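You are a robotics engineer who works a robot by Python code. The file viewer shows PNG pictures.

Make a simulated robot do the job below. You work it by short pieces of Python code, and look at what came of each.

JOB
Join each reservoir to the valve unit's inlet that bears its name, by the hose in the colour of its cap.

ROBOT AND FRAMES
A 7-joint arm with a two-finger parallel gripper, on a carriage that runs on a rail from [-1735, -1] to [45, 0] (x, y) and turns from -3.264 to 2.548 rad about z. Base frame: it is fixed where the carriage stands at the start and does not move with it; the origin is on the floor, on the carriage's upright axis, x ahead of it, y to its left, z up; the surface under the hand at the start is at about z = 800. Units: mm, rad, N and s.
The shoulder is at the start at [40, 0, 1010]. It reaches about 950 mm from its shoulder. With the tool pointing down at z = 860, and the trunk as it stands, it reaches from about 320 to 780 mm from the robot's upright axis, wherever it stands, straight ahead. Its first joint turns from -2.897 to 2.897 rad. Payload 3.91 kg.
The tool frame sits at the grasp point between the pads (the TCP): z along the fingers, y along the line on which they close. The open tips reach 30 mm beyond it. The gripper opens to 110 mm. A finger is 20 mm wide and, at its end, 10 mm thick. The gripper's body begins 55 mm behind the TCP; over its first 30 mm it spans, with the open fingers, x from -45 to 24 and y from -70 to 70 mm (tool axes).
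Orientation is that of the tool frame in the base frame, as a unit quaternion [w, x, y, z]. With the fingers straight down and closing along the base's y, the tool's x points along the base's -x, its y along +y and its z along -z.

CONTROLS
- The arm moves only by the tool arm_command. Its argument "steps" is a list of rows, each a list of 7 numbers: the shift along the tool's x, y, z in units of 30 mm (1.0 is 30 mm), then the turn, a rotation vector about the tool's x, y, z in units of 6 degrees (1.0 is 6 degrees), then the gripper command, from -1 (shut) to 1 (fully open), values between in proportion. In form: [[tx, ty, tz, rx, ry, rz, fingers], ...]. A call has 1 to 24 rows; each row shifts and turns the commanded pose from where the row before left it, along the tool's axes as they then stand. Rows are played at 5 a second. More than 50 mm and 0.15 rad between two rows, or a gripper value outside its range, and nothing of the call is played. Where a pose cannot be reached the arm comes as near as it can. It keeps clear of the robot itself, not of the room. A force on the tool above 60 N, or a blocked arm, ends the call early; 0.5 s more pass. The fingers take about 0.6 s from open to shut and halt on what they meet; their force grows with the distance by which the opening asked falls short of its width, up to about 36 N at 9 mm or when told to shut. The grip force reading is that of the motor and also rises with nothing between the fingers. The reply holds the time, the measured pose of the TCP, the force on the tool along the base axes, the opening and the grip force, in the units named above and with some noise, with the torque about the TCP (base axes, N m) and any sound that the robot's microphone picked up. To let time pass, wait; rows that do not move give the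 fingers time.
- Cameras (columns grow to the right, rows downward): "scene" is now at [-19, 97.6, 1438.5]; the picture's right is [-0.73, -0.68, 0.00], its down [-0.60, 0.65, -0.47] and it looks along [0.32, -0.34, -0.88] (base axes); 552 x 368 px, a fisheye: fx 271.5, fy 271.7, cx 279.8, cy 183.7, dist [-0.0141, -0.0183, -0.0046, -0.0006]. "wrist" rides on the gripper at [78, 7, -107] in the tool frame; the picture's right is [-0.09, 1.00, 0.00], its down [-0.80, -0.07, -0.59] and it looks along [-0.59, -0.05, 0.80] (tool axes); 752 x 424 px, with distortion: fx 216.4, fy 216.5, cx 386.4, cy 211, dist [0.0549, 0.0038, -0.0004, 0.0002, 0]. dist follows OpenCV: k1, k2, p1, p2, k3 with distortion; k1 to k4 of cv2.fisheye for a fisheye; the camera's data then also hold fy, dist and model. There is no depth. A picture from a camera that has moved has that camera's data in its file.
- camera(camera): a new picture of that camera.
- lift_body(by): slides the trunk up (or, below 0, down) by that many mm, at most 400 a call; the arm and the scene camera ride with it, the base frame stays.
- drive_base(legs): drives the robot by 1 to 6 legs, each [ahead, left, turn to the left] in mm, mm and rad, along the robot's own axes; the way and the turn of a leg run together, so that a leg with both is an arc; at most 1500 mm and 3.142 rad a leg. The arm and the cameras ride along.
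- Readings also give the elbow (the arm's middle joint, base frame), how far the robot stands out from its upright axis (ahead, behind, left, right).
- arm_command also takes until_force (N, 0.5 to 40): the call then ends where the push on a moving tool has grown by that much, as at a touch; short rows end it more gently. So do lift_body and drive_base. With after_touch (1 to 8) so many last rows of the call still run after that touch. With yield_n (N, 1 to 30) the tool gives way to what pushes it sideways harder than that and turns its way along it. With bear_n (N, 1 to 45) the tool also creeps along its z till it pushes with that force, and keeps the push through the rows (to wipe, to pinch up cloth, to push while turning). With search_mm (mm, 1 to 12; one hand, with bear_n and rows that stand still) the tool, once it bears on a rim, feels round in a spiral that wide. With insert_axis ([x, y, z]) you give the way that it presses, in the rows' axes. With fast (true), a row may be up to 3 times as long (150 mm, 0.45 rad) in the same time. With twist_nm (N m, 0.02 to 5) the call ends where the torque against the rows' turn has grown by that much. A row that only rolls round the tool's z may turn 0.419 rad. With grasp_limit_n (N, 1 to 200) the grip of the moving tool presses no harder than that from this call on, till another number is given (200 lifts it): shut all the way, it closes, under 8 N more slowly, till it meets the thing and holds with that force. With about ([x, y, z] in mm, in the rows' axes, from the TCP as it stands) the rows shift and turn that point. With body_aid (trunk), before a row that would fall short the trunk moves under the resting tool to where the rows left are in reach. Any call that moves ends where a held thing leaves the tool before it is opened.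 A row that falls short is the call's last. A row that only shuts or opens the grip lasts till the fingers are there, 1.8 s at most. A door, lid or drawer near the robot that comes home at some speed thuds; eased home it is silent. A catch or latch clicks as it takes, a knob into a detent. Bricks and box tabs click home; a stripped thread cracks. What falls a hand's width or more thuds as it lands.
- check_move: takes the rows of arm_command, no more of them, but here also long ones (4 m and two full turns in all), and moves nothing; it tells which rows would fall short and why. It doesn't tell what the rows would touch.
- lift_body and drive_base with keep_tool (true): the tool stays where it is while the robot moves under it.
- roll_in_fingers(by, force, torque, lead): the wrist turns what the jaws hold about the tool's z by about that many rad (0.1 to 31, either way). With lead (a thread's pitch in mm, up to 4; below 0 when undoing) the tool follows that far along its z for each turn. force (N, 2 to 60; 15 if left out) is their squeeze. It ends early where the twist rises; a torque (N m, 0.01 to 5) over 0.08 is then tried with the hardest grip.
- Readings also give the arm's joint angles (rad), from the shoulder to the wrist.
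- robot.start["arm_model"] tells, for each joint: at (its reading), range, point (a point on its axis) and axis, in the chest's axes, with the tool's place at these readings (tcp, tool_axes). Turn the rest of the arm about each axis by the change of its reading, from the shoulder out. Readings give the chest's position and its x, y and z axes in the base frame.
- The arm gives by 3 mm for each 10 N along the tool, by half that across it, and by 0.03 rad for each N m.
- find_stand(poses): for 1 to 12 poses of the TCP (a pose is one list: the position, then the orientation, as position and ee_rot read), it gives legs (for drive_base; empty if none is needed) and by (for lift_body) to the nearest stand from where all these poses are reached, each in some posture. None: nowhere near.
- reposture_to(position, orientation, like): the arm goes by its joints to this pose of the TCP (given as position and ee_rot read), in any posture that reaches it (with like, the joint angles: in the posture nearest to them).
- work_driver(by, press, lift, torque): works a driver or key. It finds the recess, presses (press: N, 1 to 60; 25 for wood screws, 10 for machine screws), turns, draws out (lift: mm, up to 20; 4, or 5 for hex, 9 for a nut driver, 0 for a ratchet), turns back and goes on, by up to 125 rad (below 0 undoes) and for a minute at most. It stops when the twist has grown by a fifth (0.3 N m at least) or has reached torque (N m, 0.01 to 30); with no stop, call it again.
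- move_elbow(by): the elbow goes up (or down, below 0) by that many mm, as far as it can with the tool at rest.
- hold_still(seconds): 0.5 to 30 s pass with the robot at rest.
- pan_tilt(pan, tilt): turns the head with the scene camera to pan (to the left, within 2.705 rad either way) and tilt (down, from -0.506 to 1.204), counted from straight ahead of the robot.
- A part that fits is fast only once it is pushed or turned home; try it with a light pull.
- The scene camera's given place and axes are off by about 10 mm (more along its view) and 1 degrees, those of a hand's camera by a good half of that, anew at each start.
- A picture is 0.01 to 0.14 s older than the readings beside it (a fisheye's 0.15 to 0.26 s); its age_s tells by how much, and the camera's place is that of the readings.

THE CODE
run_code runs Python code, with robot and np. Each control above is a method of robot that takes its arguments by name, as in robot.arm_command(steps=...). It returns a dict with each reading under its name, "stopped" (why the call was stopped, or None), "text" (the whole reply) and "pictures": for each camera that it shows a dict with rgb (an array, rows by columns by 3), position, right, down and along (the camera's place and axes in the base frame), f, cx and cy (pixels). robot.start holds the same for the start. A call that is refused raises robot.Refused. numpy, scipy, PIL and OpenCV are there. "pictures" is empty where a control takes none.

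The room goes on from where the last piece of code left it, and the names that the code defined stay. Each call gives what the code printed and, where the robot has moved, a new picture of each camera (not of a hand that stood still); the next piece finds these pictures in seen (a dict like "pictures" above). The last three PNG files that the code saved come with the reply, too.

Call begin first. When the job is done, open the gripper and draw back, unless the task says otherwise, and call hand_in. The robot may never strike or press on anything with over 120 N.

Request:
begin()

```text
The code runs in /workdir/runs/start0.
clock: 0.0
position: [-13.1, -423.5, 1138.5]
ee_rot: [0.0, 0.0, 1.0, 0.0]
wrist_force: [0.8, 0.0, 0.3]
ft_torque: [-0.01, -0.02, -0.02]
grip_width: 110.2
grasp_force: 0.0
joint angles: [1.506, 0.075, -0.201, 1.716, 0.016, 1.351, -1.71]
elbow: [38.2, -66.0, 1387.8]
trunk travel left (down, up): [-455.0, 135.0]
robot x, y, heading: [-1.5, -1.2, 0.004]
stands out: [255.0, 1945.0, 227.0, 492.0]
chest position: [-0.1, -0.0, 1009.9]
chest axes: [[1.0, 0.0, 0.0], [0.0, 1.0, 0.0], [0.0, 0.0, 1.0]]
head pan, tilt: [-0.824, 1.082]
at 0 s; pictures: scene, wrist
```

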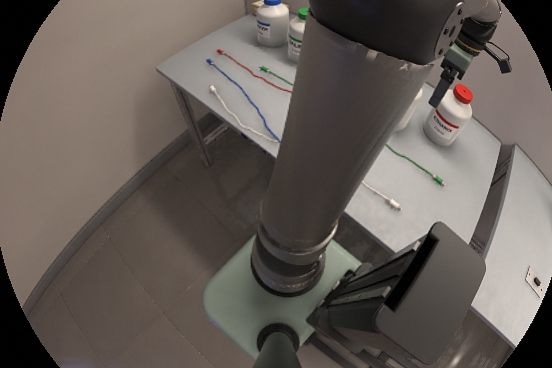

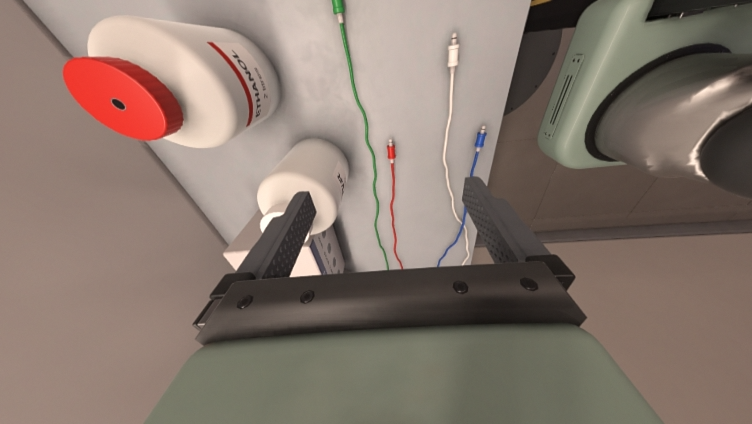

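```python
import numpy as np, cv2
from PIL import Image
s=robot.start
for k,v in s.items():
    if k!='pictures': print(k, v)
for c,p in s['pictures'].items():
    print(c,{k:(v if k!='rgb' else v.shape) for k,v in p.items()})
    Image.fromarray(p['rgb']).resize((p['rgb'].shape[1]*2,p['rgb'].shape[0]*2),Image.LANCZOS).save(f'{c}0.png')
print([m for m in dir(robot) if not m.startswith('_')])
```

```text
stopped None
text clock: 0.0
position: [-13.1, -423.5, 1138.5]
ee_rot: [0.0, 0.0, 1.0, 0.0]
wrist_force: [0.8, 0.0, 0.3]
ft_torque: [-0.01, -0.02, -0.02]
grip_width: 110.2
grasp_force: 0.0
joint angles: [1.506, 0.075, -0.201, 1.716, 0.016, 1.351, -1.71]
elbow: [38.2, -66.0, 1387.8]
trunk travel left (down, up): [-455.0, 135.0]
robot x, y, heading: [-1.5, -1.2, 0.004]
stands out: [255.0, 1945.0, 227.0, 492.0]
chest position: [-0.1, -0.0, 1009.9]
chest axes: [[1.0, 0.0, 0.0], [0.0, 1.0, 0.0], [0.0, 0.0, 1.0]]
head pan, tilt: [-0.824, 1.082]
clock 0.0
position [-13.1, -423.5, 1138.5]
ee_rot [0.0, 0.0, 1.0, 0.0]
wrist_force [0.8, 0.0, 0.3]
ft_torque [-0.01, -0.02, -0.02]
grip_width 110.2
grasp_force 0.0
joint angles [1.506, 0.075, -0.201, 1.716, 0.016, 1.351, -1.71]
elbow [38.2, -66.0, 1387.8]
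trunk travel left (down, up) [-455.0, 135.0]
robot x, y, heading [-1.5, -1.2, 0.004]
stands out [255.0, 1945.0, 227.0, 492.0]
chest position [-0.1, -0.0, 1009.9]
chest axes [[1.0, 0.0, 0.0], [0.0, 1.0, 0.0], [0.0, 0.0, 1.0]]
head pan, tilt [-0.824, 1.082]
arm_model {'at': [1.50709, 0.07575, -0.20124, 1.71618, 0.01571, 1.35106, -1.71112], 'range': [[-2.86234, 2.86234], [-1.46608, 2.05949], [-2.56563, 2.56563], [0.03491, 2.56563], [-2.86234, 2.86234], [-2.00713, 2.00713], [-3.00197, 3.00197]], 'point': [[40.0, 0.0, -160.0], [40.0, 0.0, 0.0], [40.5, -8.6, 113.7], [36.6, -66.1, 376.1], [20.3, -185.6, 387.9], [-13.1, -422.2, 334.5], [-13.1, -422.2, 264.5]], 'axis': [[0.0, 0.0, -1.0], [0.998, 0.0637, 0.0], [0.0048, -0.0756, 0.9971], [0.9905, -0.1365, -0.0151], [-0.1365, -0.9664, -0.2179], [0.9902, -0.1399, 0.0002], [0.0002, 0.0, -1.0]], 'slides': [False, False, False, False, False, False, False], 'tcp': [-13.0, -422.2, 129.5], 'tool_axes': [[-1.0, 0.0, -0.0002], [0.0, 1.0, 0.0], [0.0002, 0.0, -1.0]]}
scene {'position': array([ -19. ,   97.6, 1438.5]), 'right': array([-0.7337, -0.6795,  0.    ]), 'down': array([-0.5999,  0.6477, -0.4696]), 'along': array([ 0.3191, -0.3445, -0.8829]), 'f': 271.5, 'cx': 279.8, 'cy': 183.7, 'fy': 271.7, 'dist': array([-0.0141, -0.0183, -0.0046, -0.0006]), 'model': 'fisheye', 'age_s': 0.214, 'rgb': (368, 552, 3)}
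wrist {'position': array([ -91.2, -415.8, 1246. ]), 'right': array([ 8.89e-02,  9.96e-01, -6.00e-04]), 'down': array([ 0.8009, -0.071 ,  0.5945]), 'along': array([ 0.5921, -0.0533, -0.804 ]), 'f': 216.4, 'cx': 386.4, 'cy': 211.0, 'fy': 216.5, 'dist': array([ 0.0549,  0.0038, -0.0004,  0.0002,  0.    ]), 'model': 'radial', 'age_s': 0.051, 'rgb': (424, 752, 3)}
['Refused', 'start']
at 0 s; pictures: scene0.png, wrist0.png
```

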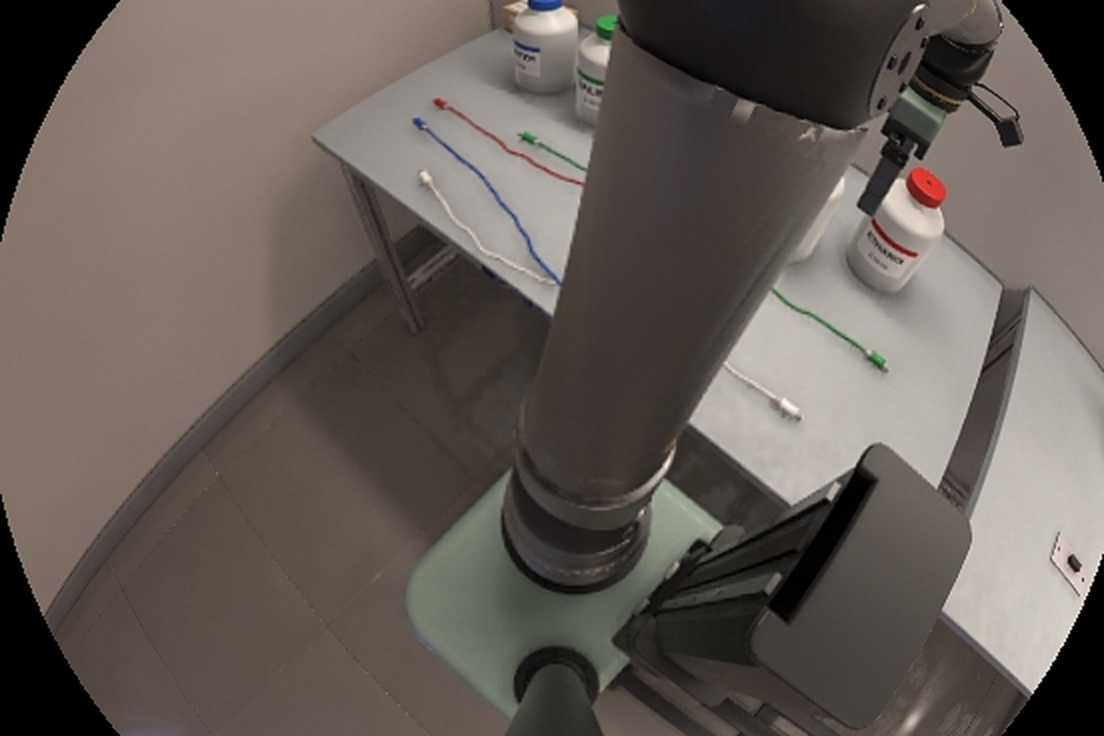

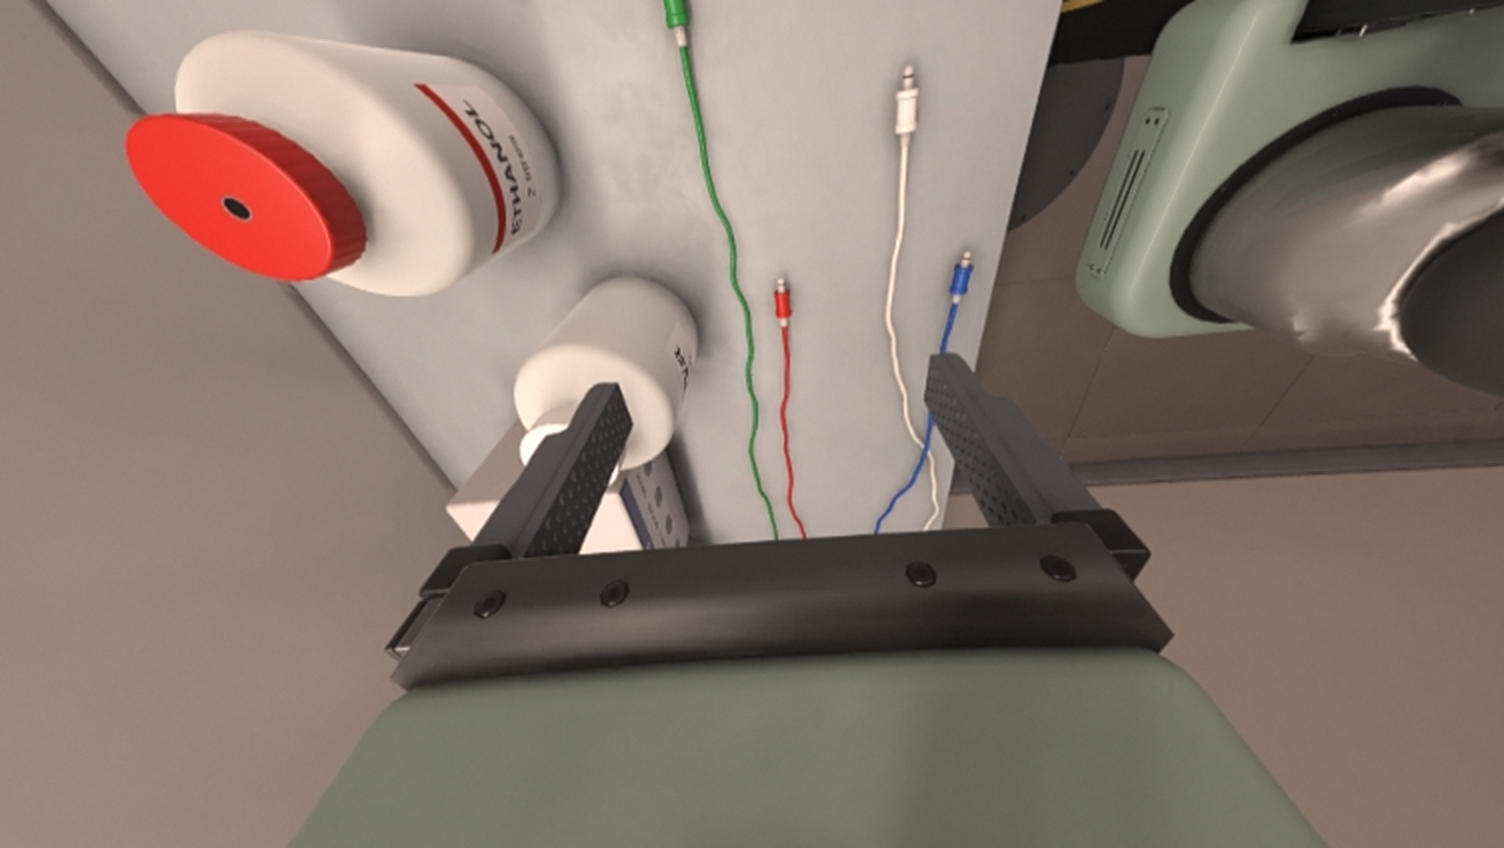

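```python
from scipy.spatial.transform import Rotation as Rot
import time, pickle
def q2R(q): return Rot.from_quat([q[1],q[2],q[3],q[0]]).as_matrix()
def R2q(R):
    x,y,z,w=Rot.from_matrix(R).as_quat(); return [float(w),float(x),float(y),float(z)]
ST={'r':robot.start,'g':1.0}
def upd(r):
    if 'position' in r: ST['r']=r
    return r
def pose():
    r=ST['r']; return np.array(r['position'],float), q2R(r['ee_rot'])
def brief(r):
    print('t',r.get('clock'),'pos',r.get('position'),'q',r.get('ee_rot'),'F',r.get('wrist_force'),'T',r.get('ft_torque'),'w',r.get('grip_width'),'gf',r.get('grasp_force'),'stop',r.get('stopped'))
    print('  j',r.get('joint angles'),'elbow',r.get('elbow'))
    known={'stopped','text','clock','position','ee_rot','wrist_force','ft_torque','grip_width','grasp_force','joint angles','elbow','trunk travel left (down, up)','robot x, y, heading','stands out','chest position','chest axes','head pan, tilt','pictures'}
    for k,v in r.items():
        if k not in known: print('  ',k,':',v)
def Rdown(yaw_deg):
    # tool down; tool x points along base direction yaw_deg
    a=np.radians(yaw_deg); x=np.array([np.cos(a),np.sin(a),0]); z=np.array([0,0,-1.]); y=np.cross(z,x)
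    return np.column_stack([x,y,z])
def plan_rows(p0,R0,p1,R1,g,step=30.,rstep=0.12):
    rv=Rot.from_matrix(R0.T@R1).as_rotvec(); d=np.asarray(p1,float)-p0
    n=max(1,int(np.ceil(np.linalg.norm(d)/step-1e-6)),int(np.ceil(np.linalg.norm(rv)/rstep-1e-6)))
    rows=[];R=R0.copy()
    for i in range(n):
        t=R.T@(d/n)
        rows.append([*(t/30.),*(rv/n/np.radians(6)),g])
        R=R@Rot.from_rotvec(rv/n).as_matrix()
    return [[float(v) for v in r] for r in rows]
def und(pic,uv):
    uv=np.array(uv,float).reshape(-1,1,2)
    K=np.array([[pic['f'],0,pic['cx']],[0,pic.get('fy',pic['f']),pic['cy']],[0,0,1]])
    if pic['model']=='fisheye': n=cv2.fisheye.undistortPoints(uv,K,np.array(pic['dist']))
    else: n=cv2.undistortPointsIter(uv,K,np.array(pic['dist']),None,None,(cv2.TERM_CRITERIA_COUNT|cv2.TERM_CRITERIA_EPS,50,1e-9))
    return n.reshape(-1,2)
def camR(pic):
    M=np.column_stack([pic['right'],pic['down'],pic['along']]); u,_,vt=np.linalg.svd(M); return u@vt
def ray(pic,uv):
    n=und(pic,uv); d=np.c_[n,np.ones(len(n))]@camR(pic).T
    return d/np.linalg.norm(d,axis=1,keepdims=True)
def onplane(pic,uv,val,ax=2):
    d=ray(pic,uv); o=np.array(pic['position']); t=(val-o[ax])/d[:,ax]
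    return o+d*t[:,None]
def proj(pic,P):
    P=np.array(P,float).reshape(-1,3); c=(P-pic['position'])@camR(pic)
    K=np.array([[pic['f'],0,pic['cx']],[0,pic.get('fy',pic['f']),pic['cy']],[0,0,1]])
    if pic['model']=='fisheye': uv,_=cv2.fisheye.projectPoints(c.reshape(-1,1,3),np.zeros(3),np.zeros(3),K,np.array(pic['dist']))
    else: uv,_=cv2.projectPoints(c,np.zeros(3),np.zeros(3),K,np.array(pic['dist']))
    return uv.reshape(-1,2)
def tri(obs):
    A=np.zeros((3,3));b=np.zeros(3);L=[]
    for pic,uv in obs:
        d=ray(pic,uv)[0];o=np.array(pic['position']);M=np.eye(3)-np.outer(d,d);A+=M;b+=M@o;L.append((o,M))
    P=np.linalg.solve(A,b); return P,[round(float(np.linalg.norm(M@(P-o))),2) for o,M in L]
def crop(pic,box,name,sc=4,grid=True):
    from PIL import ImageDraw
    x0,y0,x1,y1=[int(v) for v in box]
    im=Image.fromarray(pic['rgb']).crop((x0,y0,x1,y1)).resize(((x1-x0)*sc,(y1-y0)*sc),Image.BICUBIC)
    if grid:
        d=ImageDraw.Draw(im); st=10 if sc>=6 else (20 if sc>=3 else 50)
        for x in range((x0//st+1)*st,x1,st):
            X=(x-x0+.5)*sc; d.line([(X,0),(X,8)],fill=(255,255,0)); d.text((X+2,8),str(x),fill=(255,255,0))
        for y in range((y0//st+1)*st,y1,st):
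            Y=(y-y0+.5)*sc; d.line([(0,Y),(8,Y)],fill=(255,255,0)); d.text((10,Y-5),str(y),fill=(255,255,0))
    im.save(name); return im
PICS={}
def snap(name,cam='wrist'):
    r=robot.camera(camera=cam); p=r['pictures'][cam]
    if 'position' in r: upd(r)
    p['tcp']=pose(); PICS[name]=p; return p
w0=robot.start['pictures']['wrist']; s0=robot.start['pictures']['scene']
print(onplane(w0,[(338,8),(453,55),(391,152),(481,140),(530,2),(490,185),(20,0),(225,240)],805).round())
print(onplane(s0,[(220,51),(209,61),(212,89),(263,68),(438,180),(395,204),(157,69),(393,252),(500,143)],805).round())
p,R=pose()
rows=plan_rows(p,R,[0,-400,1200],Rdown(90),1.0)
print(len(rows)); print(robot.check_move(steps=rows)['text'])
```

```text
[[-138. -483.  805.]
 [ -69. -310.  805.]
 [  81. -422.  805.]
 [  74. -240.  805.]
 [-116. -209.  805.]
 [ 181. -201.  805.]
 [-158. -902.  805.]
 [ 293. -892.  805.]]
[[ 816. -439.  805.]
 [ 794. -364.  805.]
 [ 642. -265.  805.]
 [ 588. -466.  805.]
 [-134. -486.  805.]
 [ -62. -316.  805.]
 [ 952. -199.  805.]
 [-132. -201.  805.]
 [-315. -889.  805.]]
14
every row is in reach
at 0 s; pictures: scene, wrist
```

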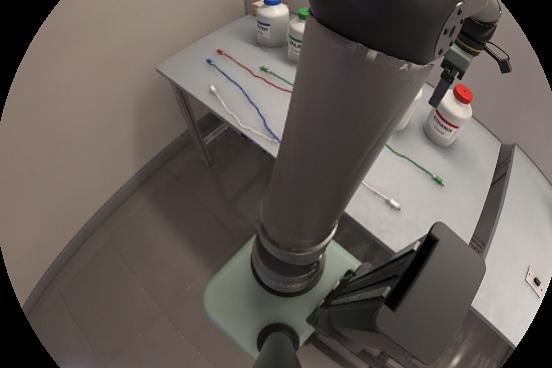

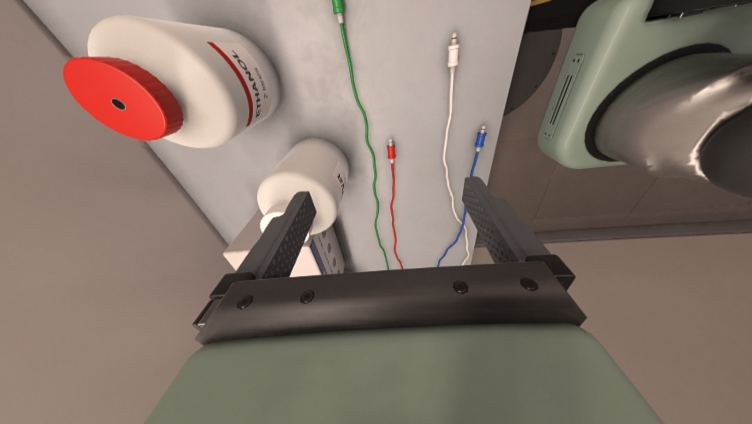

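```python
def play(rows,**kw):
    r=None
    for i in range(0,len(rows),24):
        r=upd(robot.arm_command(steps=rows[i:i+24],**kw))
        if r['stopped']: print('STOPPED',r['stopped']); break
    ST['g']=rows[-1][6]
    return r
def moveto(p1,R1=None,g=None,step=30.,rstep=0.12,check=True,quiet=False,**kw):
    p,R=pose()
    if R1 is None: R1=R
    if g is None: g=ST['g']
    rows=plan_rows(p,R,p1,R1,g,step,rstep)
    if check:
        cr=plan_rows(p,R,p1,R1,g,max(step,np.linalg.norm(np.array(p1)-p)/20),max(rstep,Rot.from_matrix(R.T@R1).magnitude()/20))
        t=robot.check_move(steps=cr)['text']
        if 'every row is in reach' not in t:
            print('CHECK:',t); raise RuntimeError('not in reach')
    r=play(rows,**kw)
    if not quiet:
        brief(r); p,R=pose(); print('  err',(p-np.array(p1)).round(1),np.degrees(Rot.from_matrix(R@R1.T).as_rotvec()).round(2))
    return r
r=moveto([0,-400,1200],Rdown(90))
print(r['text']); print(r['pictures'].keys())
a1=snap('a1')
r=moveto([330,-380,1180],Rdown(90))
a2=snap('a2')
crop(a1,(0,0,752,424),'a1.png',2);crop(a2,(0,0,752,424),'a2.png',2)
```

```text
t 3.3 pos [0.4, -397.5, 1200.9] q [0.001, 0.707, 0.707, -0.001] F [-0.4, -0.1, 0.3] T [-0.01, 0.02, -0.01] w 110.2 gf 0.2 stop None
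  j [1.414, 0.002, -0.257, 1.628, 0.0, 1.508, -0.099] elbow [36.3, -39.3, 1386.6]
   joints allow a turn about the tool's z of : [2.967, -2.793]
  err [0.4 2.5 0.9] [-0.16  0.    0.  ]
clock: 3.3
position: [0.4, -397.5, 1200.9]
ee_rot: [0.001, 0.707, 0.707, -0.001]
wrist_force: [-0.4, -0.1, 0.3]
ft_torque: [-0.01, 0.02, -0.01]
grip_width: 110.2
grasp_force: 0.2
joint angles: [1.414, 0.002, -0.257, 1.628, 0.0, 1.508, -0.099]
elbow: [36.3, -39.3, 1386.6]
joints allow a turn about the tool's z of: [2.967, -2.793]
trunk travel left (down, up): [-455.0, 135.0]
robot x, y, heading: [-1.5, -1.2, 0.004]
stands out: [255.0, 1945.0, 227.0, 443.0]
chest position: [-0.1, -0.0, 1009.9]
chest axes: [[1.0, 0.0, 0.0], [0.0, 1.0, 0.0], [0.0, 0.0, 1.0]]
head pan, tilt: [-0.824, 1.082]
dict_keys([])
t 6.2 pos [330.2, -380.4, 1182.5] q [0.001, 0.707, 0.707, -0.002] F [0.2, -0.4, 0.2] T [-0.02, -0.04, 0.02] w 110.2 gf 0.0 stop None
  j [1.035, 0.213, 0.145, 1.428, -0.033, 1.503, 0.681] elbow [100.8, -101.0, 1373.5]
   joints allow a turn about the tool's z of : [2.443, -3.84]
  err [ 0.2 -0.4  2.5] [-0.24  0.08  0.  ]
at 6 s; pictures: scene, wrist, a1.png, a2.png
```

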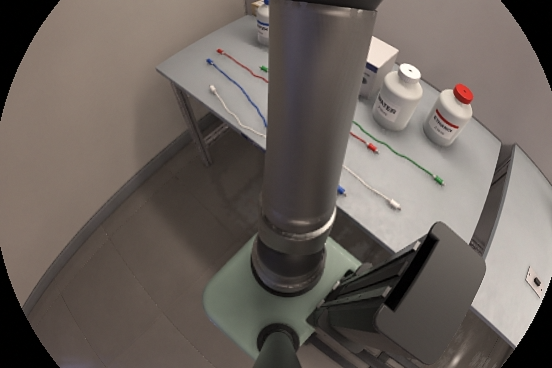

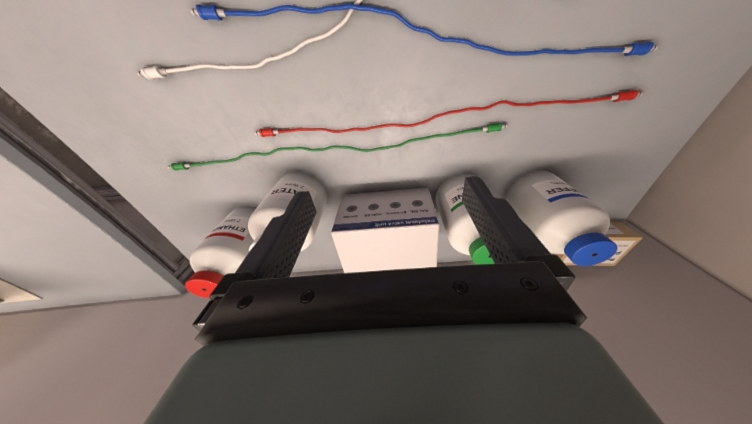

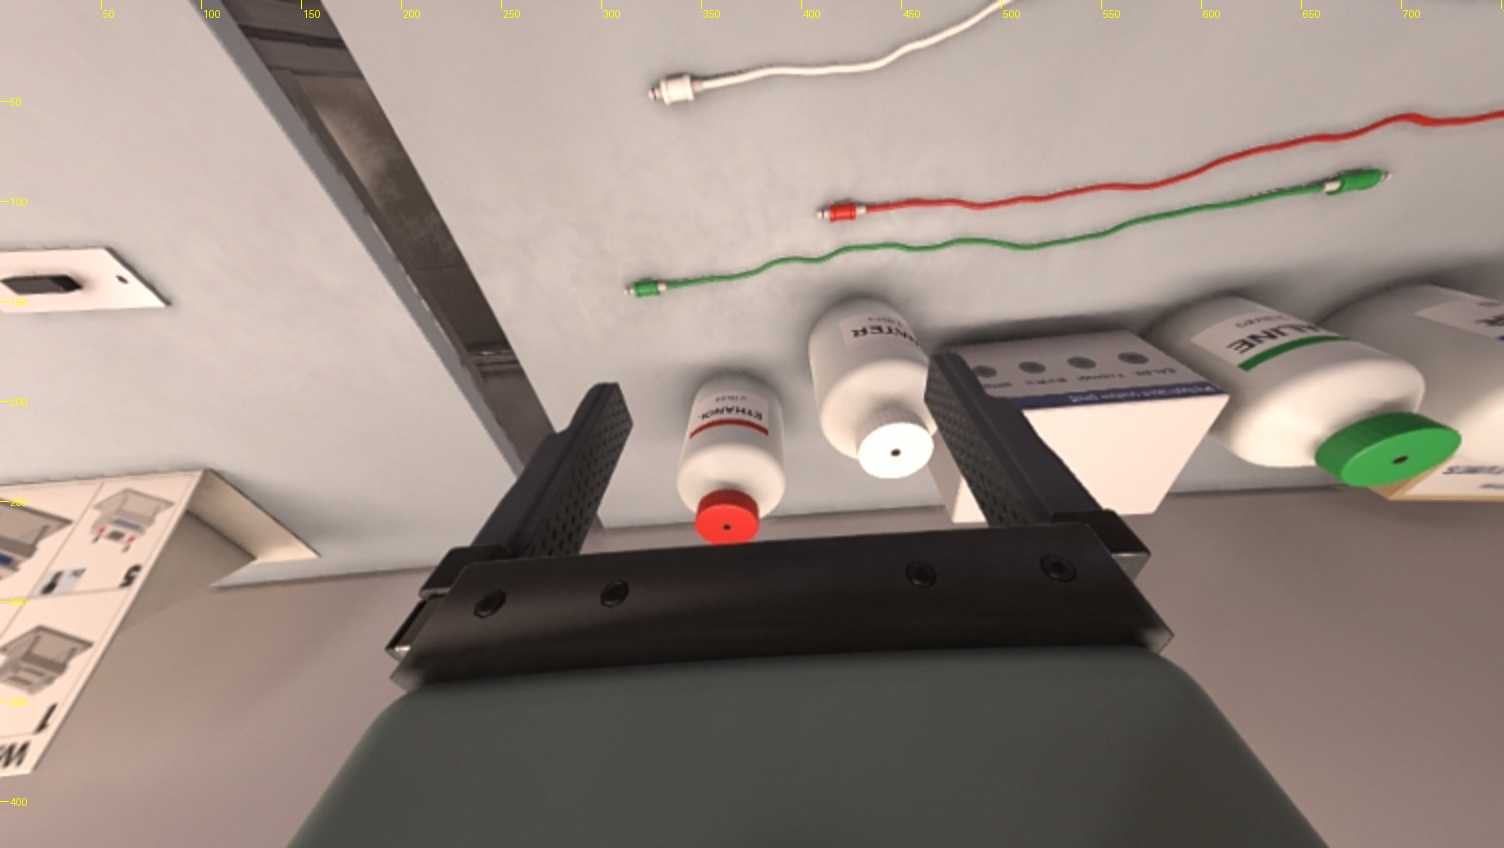

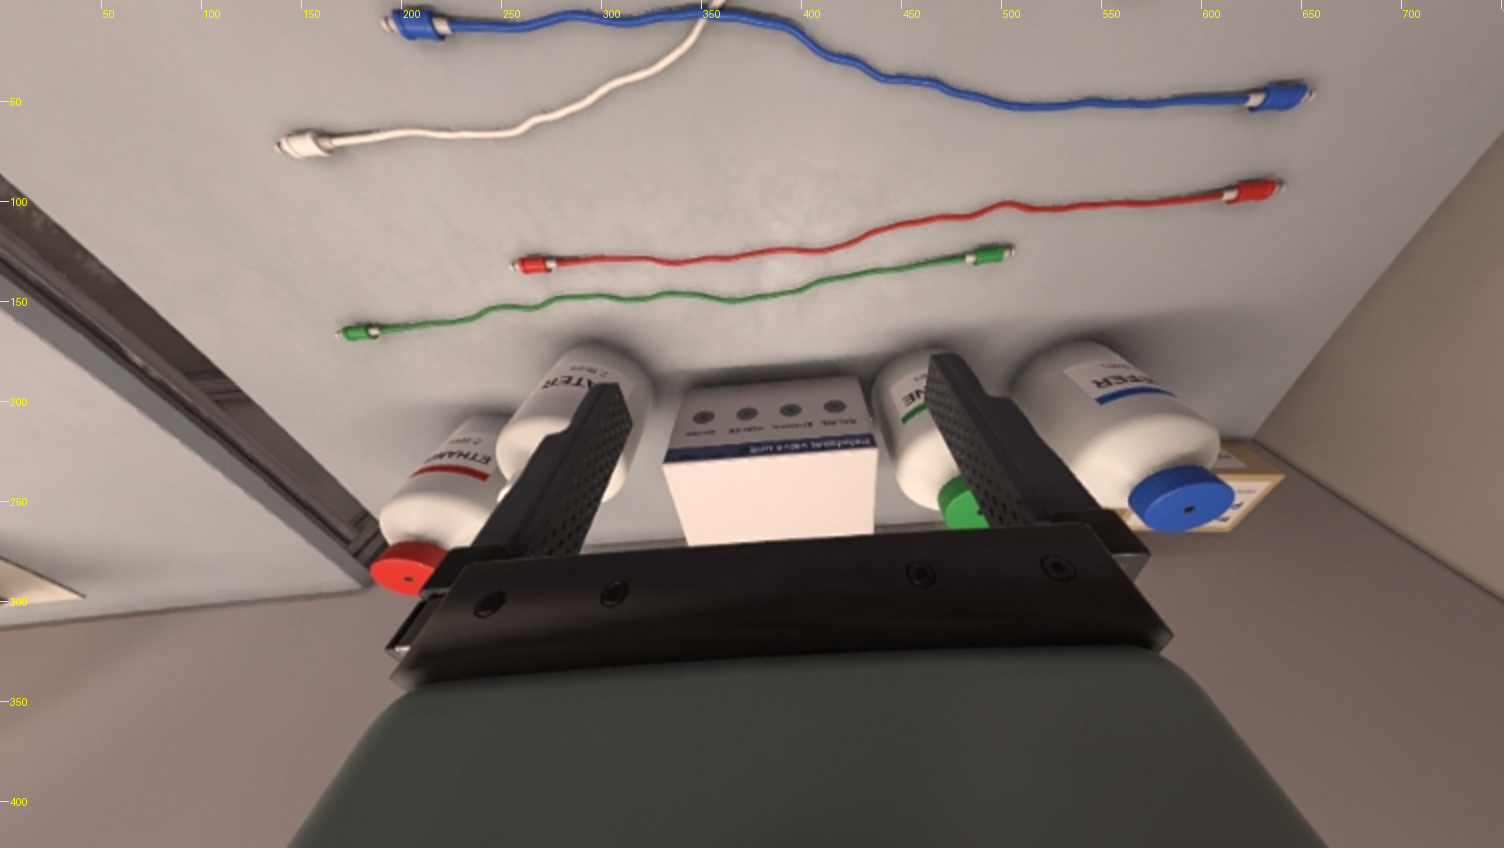

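```python
h=lambda x,y:(x/2-0.5,y/2-0.5)
print('red cap',tri([(a1,h(727,527)),(a2,h(409,579)),(w0,h(237,209))]))
print('white cap',tri([(a1,h(896,453)),(s0,(409,71))]))
print('green cap',tri([(a1,h(1401,460)),(a2,h(981,511))]))
for n,u1,u2 in [('in1',(984,372),(703,417)),('in2',(1030,367),(747,413)),('in3',(1081,362),(790,410)),('in4',(1133,358),(834,406)),('topR',(1228,395),(877,445)),('red tip',(818,214),(511,266)),('green tip',(625,292),(336,334)),('green tip2',(1391,176),(1015,251)),('white tip',(649,94),(275,147))]:
    print(n,tri([(a1,h(*u1)),(a2,h(*u2))]))
print('blue cap',onplane(a2,h(1189,509),1020))
crop(a2,(320,175,450,245),'c.png',8).rotate(180).save('c.png')
```

```text
red cap (array([ -67.33169922, -664.62730079, 1016.22494259]), [5.71, 3.34, 3.91])
white cap (array([ 105.37690325, -594.32361613,  999.93989235]), [10.2, 10.2])
green cap (array([ 501.654515  , -629.89656699, 1005.53541169]), [1.32, 1.32])
in1 (array([ 223.99319736, -597.46847143,  866.1487088 ]), [1.62, 1.62])
in2 (array([ 276.54272165, -599.27101176,  861.12425213]), [1.95, 1.95])
in3 (array([ 328.47961223, -597.03337616,  863.74748037]), [2.34, 2.34])
in4 (array([ 380.70947298, -596.50685175,  863.96004637]), [1.63, 1.63])
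topR (array([ 417.37906426, -599.70773543,  937.90954339]), [0.43, 0.43])
red tip (array([  42.74885209, -424.88879695,  807.86548855]), [1.8, 1.8])
green tip (array([-182.02680614, -486.5800596 ,  810.61481681]), [1.41, 1.41])
green tip2 (array([ 578.52150043, -459.39739125,  799.73905835]), [0.79, 0.79])
white tip (array([-105.1267552 , -315.61769817,  813.29928954]), [1.47, 1.47])
blue cap [[ 662.68585696 -623.21765816 1020.        ]]
at 6 s; pictures: c.png
```

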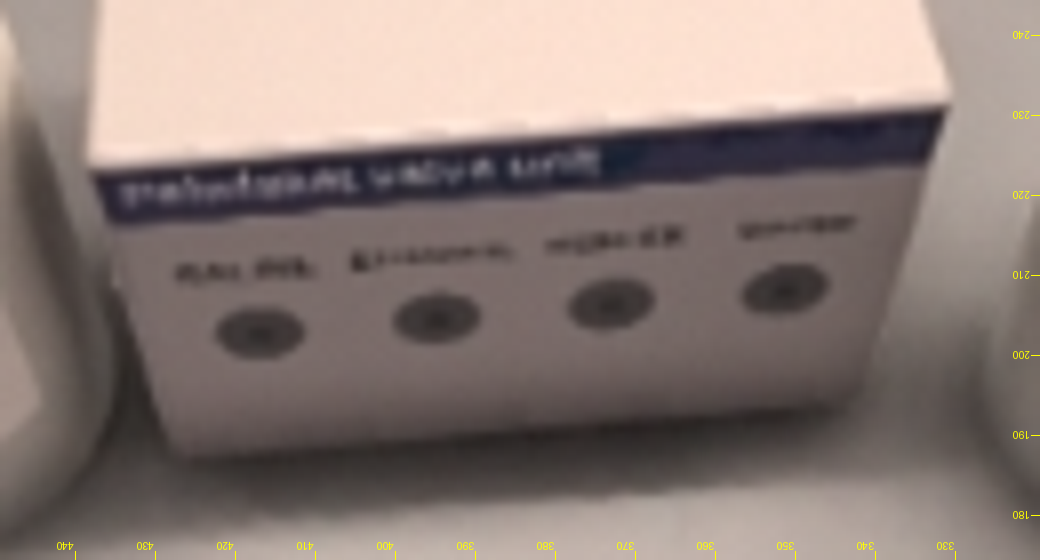

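```python
def Rtilt(az_deg,a_deg,cam='tip'):
    # tool z leans by a toward azimuth az; camera (tool +x) on that side ('tip') or the other ('hose')
    az=np.radians(az_deg);a=np.radians(a_deg);f=np.array([np.cos(az),np.sin(az),0]);up=np.array([0,0,1.])
    z=f*np.sin(a)-up*np.cos(a); x=f*np.cos(a)+up*np.sin(a)
    if cam!='tip': x=-x
    return np.column_stack([x,np.cross(z,x),z])
r=moveto([300,-480,1000],Rtilt(-90,25,'hose'))
b1=snap('b1')
r=moveto([300,-530,895],Rtilt(-90,30,'hose'))
b2=snap('b2')
crop(b1,(0,0,752,424),'b1.png',2)
crop(b2,(260,140,520,290),'c.png',5).rotate(180).save('c.png')
```

```text
t 8.2 pos [300.5, -479.0, 996.6] q [0.149, 0.692, 0.69, -0.148] F [0.8, -0.3, -0.1] T [0.01, 0.0, 0.03] w 110.2 gf 0.0 stop None
  j [0.981, 0.321, -0.009, 1.857, -0.384, 0.641, 0.857] elbow [127.7, -129.8, 1361.4]
   joints allow a turn about the tool's z of : [3.316, -4.363]
  err [ 0.5  1.  -3.4] [ 0.74 -0.11 -0.14]
t 9.5 pos [300.4, -530.3, 894.8] q [0.184, 0.683, 0.682, -0.185] F [-0.7, -1.0, 0.4] T [-0.03, 0.0, 0.01] w 110.2 gf 0.1 stop None
  j [0.897, 0.557, -0.161, 1.855, -0.6, 0.333, 1.087] elbow [179.3, -186.4, 1312.2]
   joints allow a turn about the tool's z of : [3.316, -4.538]
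  err [ 0.4 -0.3 -0.2] [-0.25  0.06 -0.1 ]
at 9 s; pictures: scene, wrist, b1.png, c.png
```

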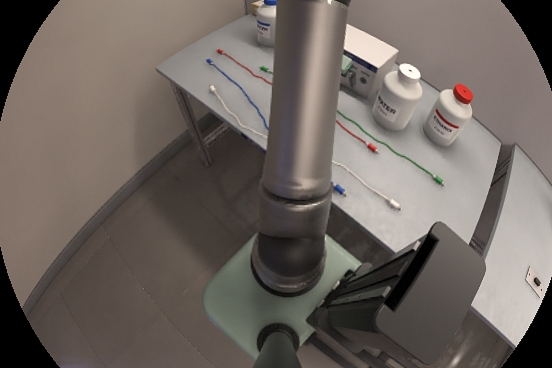

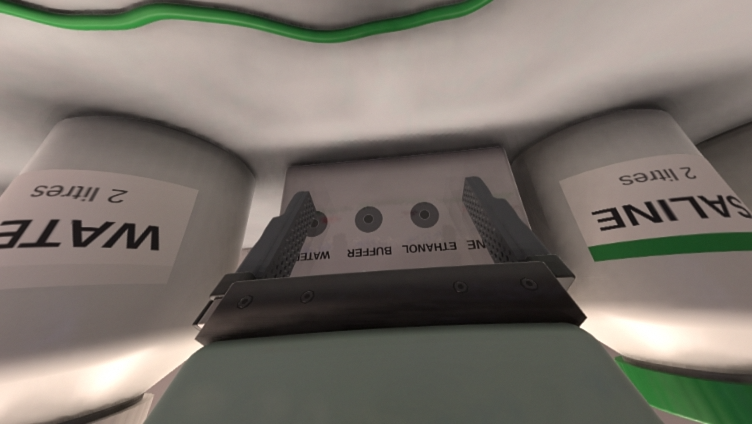

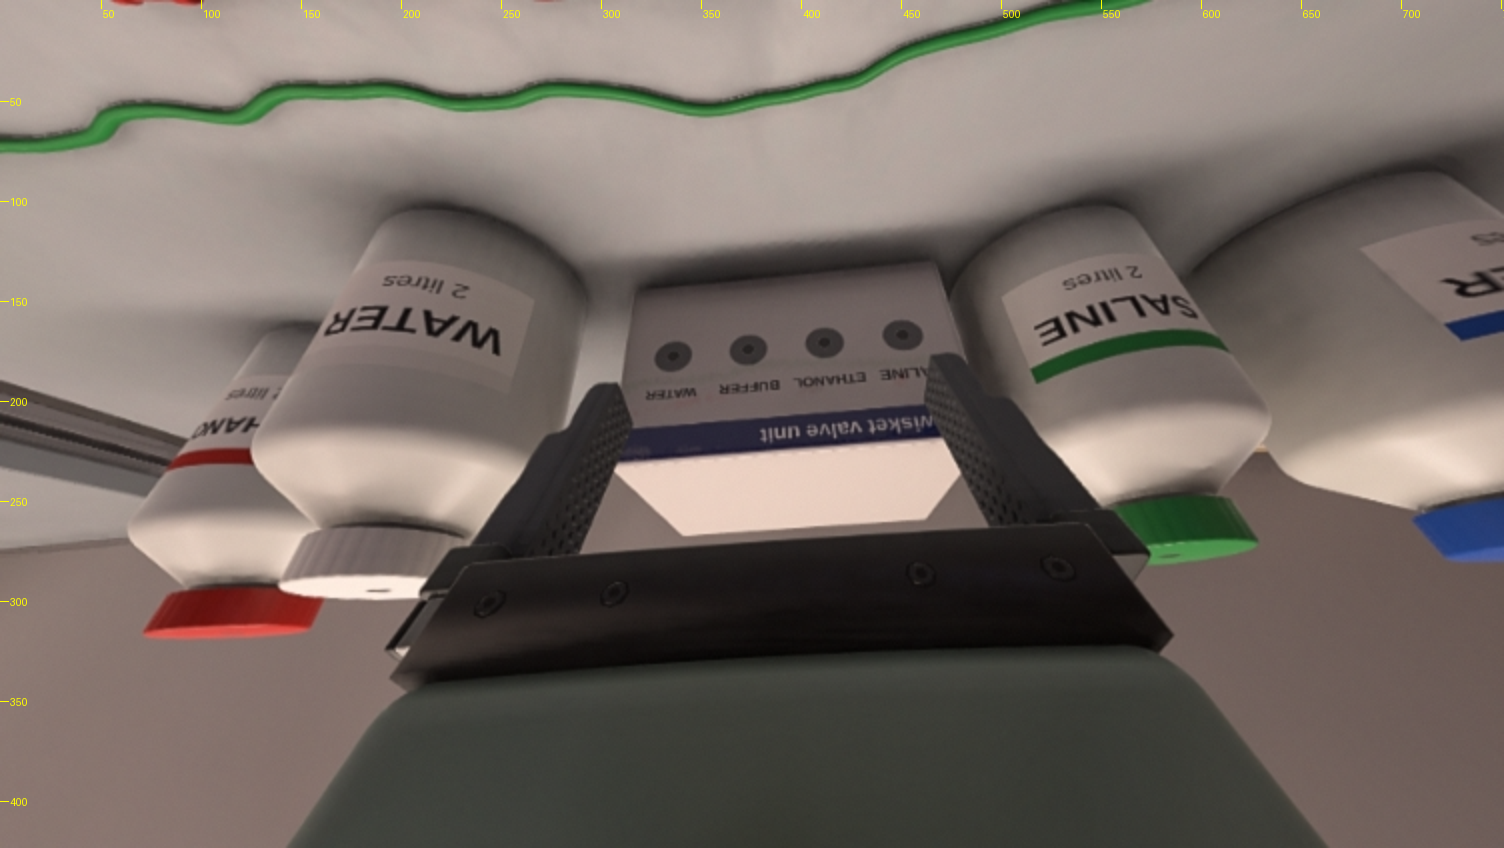

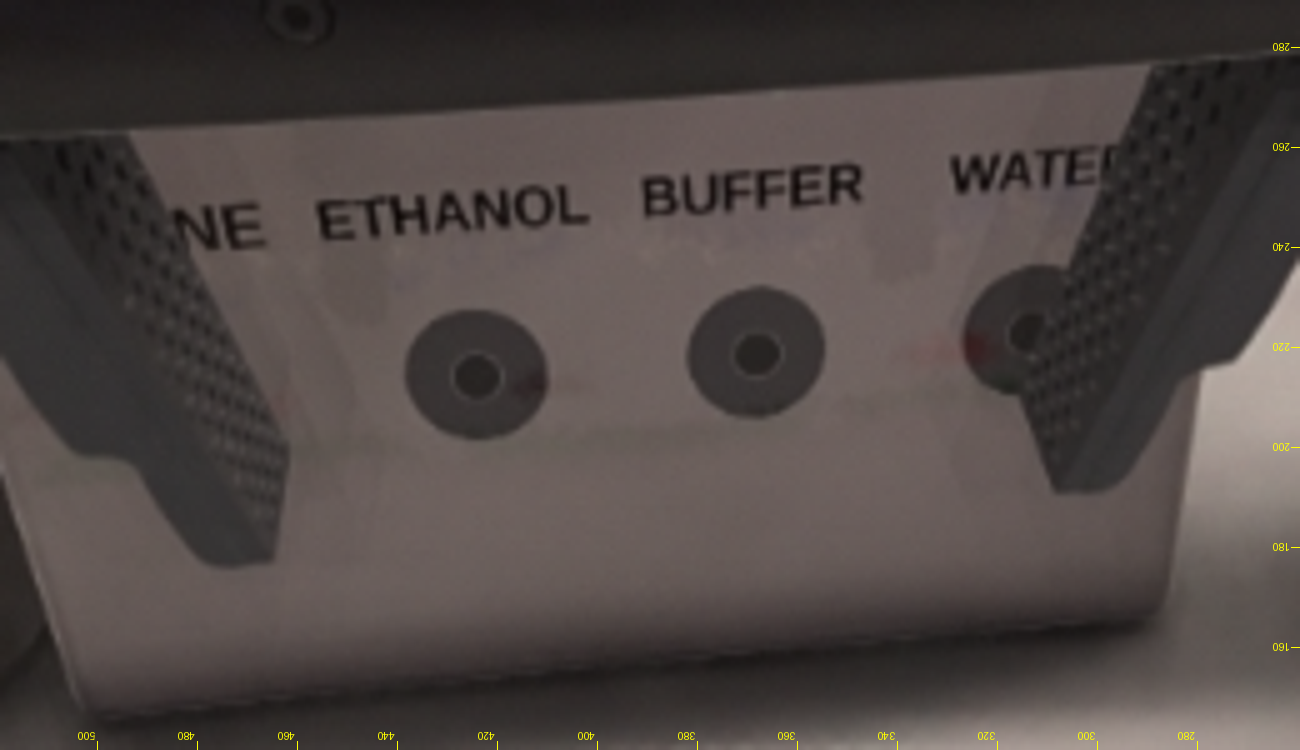

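```python
BOT={'red':[-67,-665],'white':[105,-600],'green':[502,-630],'blue':[662,-628]}
TABLE=800.; CAPZ=1015.; FACEY=-594.
def tool_pts(w=110):
    P=[];L=[]
    for sy in(-1,1):
        for x in(-10,10):
            for z in (30,15,0,-20,-40,-55):
                for y in (w/2,w/2+(10 if z>10 else 16)): P.append([x,sy*y,z]);L.append('finger')
    for x in(-45,-10,24):
        for y in(-70,-35,0,35,70):
            for z in(-55,-85): P.append([x,y,z]);L.append('body')
    for x in(-50,0,45):
        for y in(-70,0,70):
            for z in(-110,-140): P.append([x,y,z]);L.append('back')
    for z in(-170,-205,-250):
        for t in np.arange(0,6.28,0.785): P.append([55*np.cos(t),55*np.sin(t),z]);L.append('wrist')
    cr=np.array([-0.09,1,0]);cd=np.array([-0.8,-0.07,-0.59]);ca=np.array([-0.59,-0.05,0.8])
    for i in(-24,24):
        for j in(-24,24):
            for k in(3,-32): P.append(np.array([78,7,-107])+i*cr+j*cd+k*ca);L.append('cam')
    return np.array(P,float),L
def sd_cyl(P,c,r,z0,z1):
    a=np.hypot(P[:,0]-c[0],P[:,1]-c[1])-r; b=np.maximum(z0-P[:,2],P[:,2]-z1)
    return np.hypot(np.maximum(a,0),np.maximum(b,0))+np.minimum(np.maximum(a,b),0)
def sd_box(P,lo,hi):
    d=np.maximum(np.array(lo)-P,P-np.array(hi)); return np.linalg.norm(np.maximum(d,0),axis=1)+np.minimum(d.max(1),0)
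def clear(p,R,w=110):
    T,L=tool_pts(w);P=T@R.T+p;out={}
    D={'table':P[:,2]-TABLE,'unit':sd_box(P,[186,-780,800],[420,FACEY,940])}
    for n,c in BOT.items(): D[n]=np.minimum(np.minimum(sd_cyl(P,c,63,800,CAPZ-50),sd_cyl(P,c,50,800,CAPZ-32)),sd_cyl(P,c,32,800,CAPZ))
    return sorted([(round(float(d.min()),1),n,L[int(d.argmin())]) for n,d in D.items()])
def pathclear(p1,R1,w=110,p0=None,R0=None):
    if p0 is None: p0,R0=pose()
    rv=Rot.from_matrix(R0.T@R1).as_rotvec()
    return min(clear(p0+(np.array(p1)-p0)*t,R0@Rot.from_rotvec(rv*t).as_matrix(),w)[0]+(round(t,2),) for t in np.linspace(0,1,31))
def go(p1,R1=None,margin=15,**kw):
    if R1 is None: R1=pose()[1]
    w=max(ST['r']['grip_width'],(kw.get('g',ST['g'])+1)*55)
    c=pathclear(p1,R1,w)
    if c[0]<margin: raise RuntimeError('clearance %s'%(c,))
    if not kw.get('quiet'): print('clearance',c)
    return moveto(p1,R1,**kw)
views=[('c1',[300,-500,900],Rtilt(-90,15,'hose')),
       ('c2',[260,-490,900],Rtilt(-60,25,'hose')),
       ('c3',[345,-490,900],Rtilt(-120,25,'hose')),
       ('c4',[300,-480,930],Rtilt(-90,0,'hose')),
       ('c5',[300,-450,960],Rtilt(-150,10,'hose')),
       ('c6',[300,-450,960],Rtilt(-30,10,'hose'))]
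for n,p,R in views:
    r=go(p,R,quiet=True); snap(n); print(n,r['position'],r['joint angles'])
def sheet(names,fn,cols=2):
    ims=[PICS[n]['rgb'] for n in names]
    while len(ims)%cols: ims.append(np.zeros_like(ims[0]))
    Image.fromarray(np.vstack([np.hstack(ims[i:i+cols]) for i in range(0,len(ims),cols)])).save(fn)
sheet([v[0] for v in views],'sheet.png')
```

```text
c1 [300.7, -501.0, 901.0] [1.14, 0.541, 0.126, 1.782, -0.342, 0.62, 0.785]
c2 [258.0, -490.4, 900.0] [1.47, 0.452, 0.36, 2.025, -0.382, 0.274, 0.216]
c3 [345.7, -490.8, 900.0] [0.651, 0.63, -0.302, 1.693, -0.353, 0.714, 1.47]
c4 [300.2, -477.9, 930.3] [1.155, 0.552, 0.113, 1.644, -0.075, 0.953, 0.546]
c5 [301.0, -450.8, 961.4] [0.808, 0.468, -0.222, 1.709, -0.093, 0.983, 1.67]
c6 [299.2, -449.9, 957.3] [1.388, 0.408, 0.372, 1.831, -0.077, 0.777, -0.489]
at 22 s; pictures: scene, wrist, sheet.png
```

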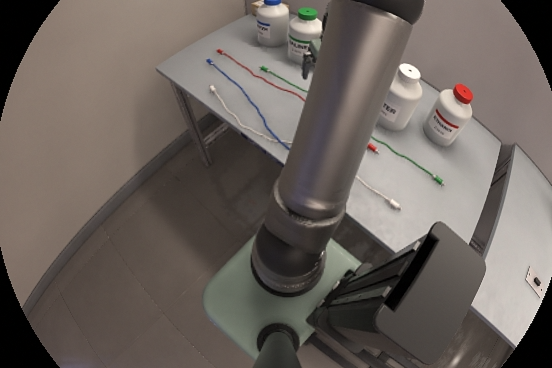

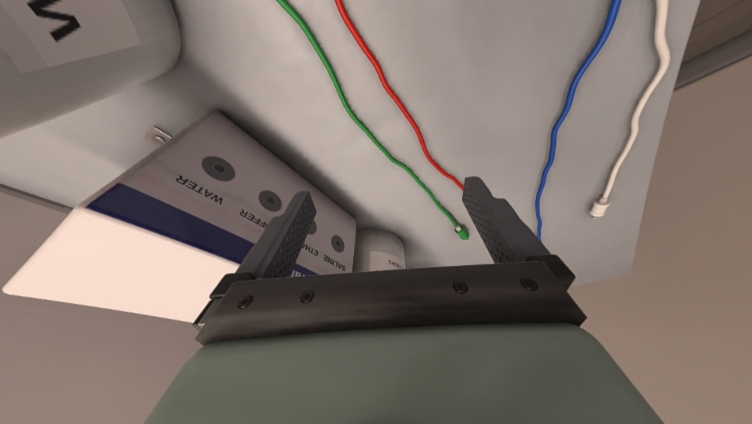

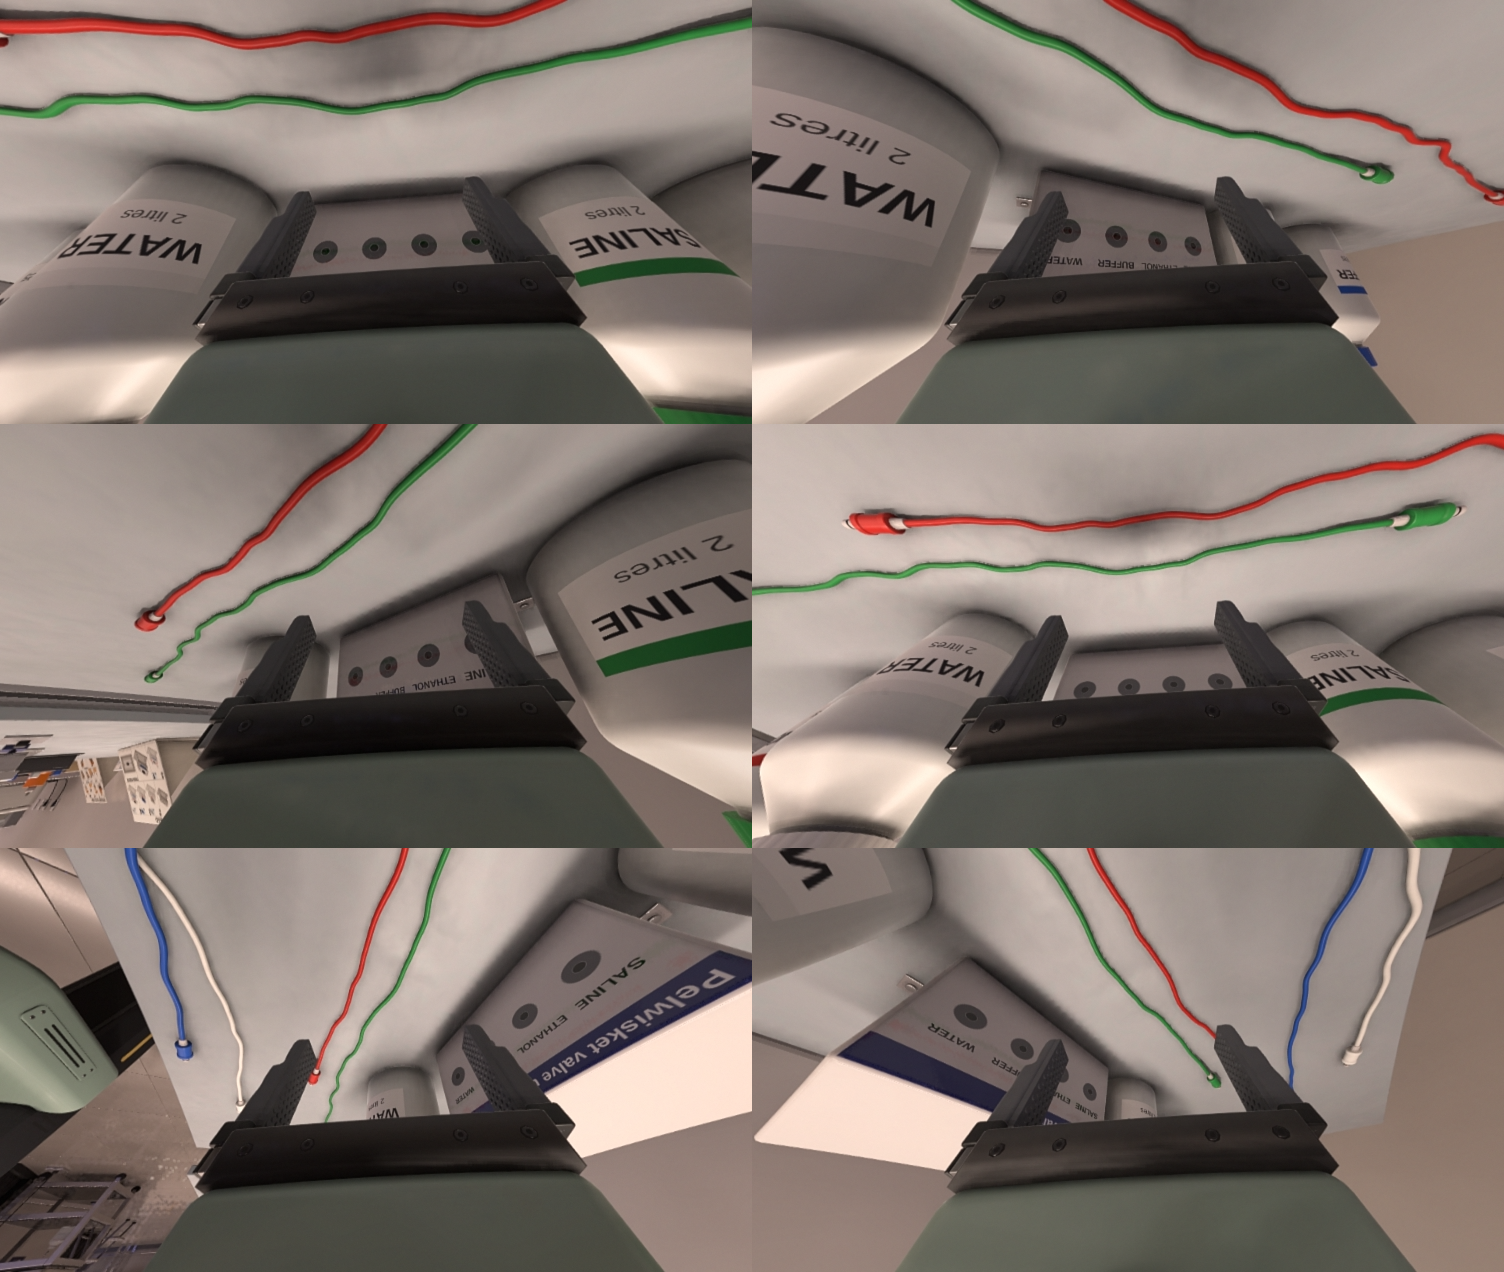

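```python
go([300,-470,1090],Rdown(90),quiet=True)
views=[('d1',[560,-570,1085],Rtilt(-50,25,'hose')),
       ('d2',[520,-620,1075],Rtilt(-20,15,'hose')),
       ('d3',[580,-600,1080],Rtilt(-85,25,'hose')),
       ('d4',[480,-600,1075],Rtilt(-130,5,'hose')),
       ('d5',[100,-610,1075],Rtilt(-150,0,'hose')),
       ('d6',[20,-640,1080],Rtilt(-90,5,'hose')),
       ('d7',[-50,-660,1080],Rtilt(-30,0,'hose')),
       ('d8',[-30,-660,1080],Rtilt(-150,5,'hose'))]
for n,p,R in views:
    try:
        r=go(p,R,quiet=True); snap(n); print(n,r['position'],r['joint angles'])
    except RuntimeError as e: print(n,e)
sheet([v[0] for v in views if v[0] in PICS],'sheet.png')
```

```text
d1 [559.0, -568.0, 1086.4] [0.894, 0.953, 0.244, 0.534, -0.239, 1.239, 0.11]
CHECK: would fall short: row 2, 3, 4, 5 (row 2: the arm is stretched; short by 9.0 mm and 0.07 rad; no clear posture reaches the last pose from here; it does with the tool turned by [-0.454, -0.227, -0.087] rad about the base axes; with body_aid the robot looks for a place from which the rows are in reach)
d2 not in reach
CHECK: would fall short: row 3, 4, 5, 6 (row 3: the arm is stretched; short by 9.0 mm and 0.105 rad; no clear posture reaches the last pose from here; it does with the tool turned by [-0.332, -0.367, 0.157] rad about the base axes; with body_aid the robot looks for a place from which the rows are in reach)
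d3 not in reach
CHECK: would fall short: row 5, 6, 7, 8, 9, 10, 11, 12 (row 5: the arm is stretched; short by 4.0 mm and 0.052 rad; no clear posture reaches the last pose from here; it does with the tool turned by [-0.332, -0.401, 0.052] rad about the base axes; with body_aid the robot looks for a place from which the rows are in reach)
d4 not in reach
d5 [101.3, -610.4, 1075.5] [1.401, 0.62, -0.124, 1.108, 0.073, 1.41, 1.101]
d6 [21.5, -641.4, 1079.1] [1.644, 0.656, 0.082, 1.035, -0.049, 1.363, -0.002]
d7 [-50.5, -660.1, 1079.6] [1.789, 0.852, 0.23, 0.689, -0.173, 1.616, -1.124]
d8 [-29.5, -659.2, 1080.8] [1.593, 0.775, -0.141, 0.822, 0.026, 1.496, 0.925]
at 39 s; pictures: scene, wrist, sheet.png
```

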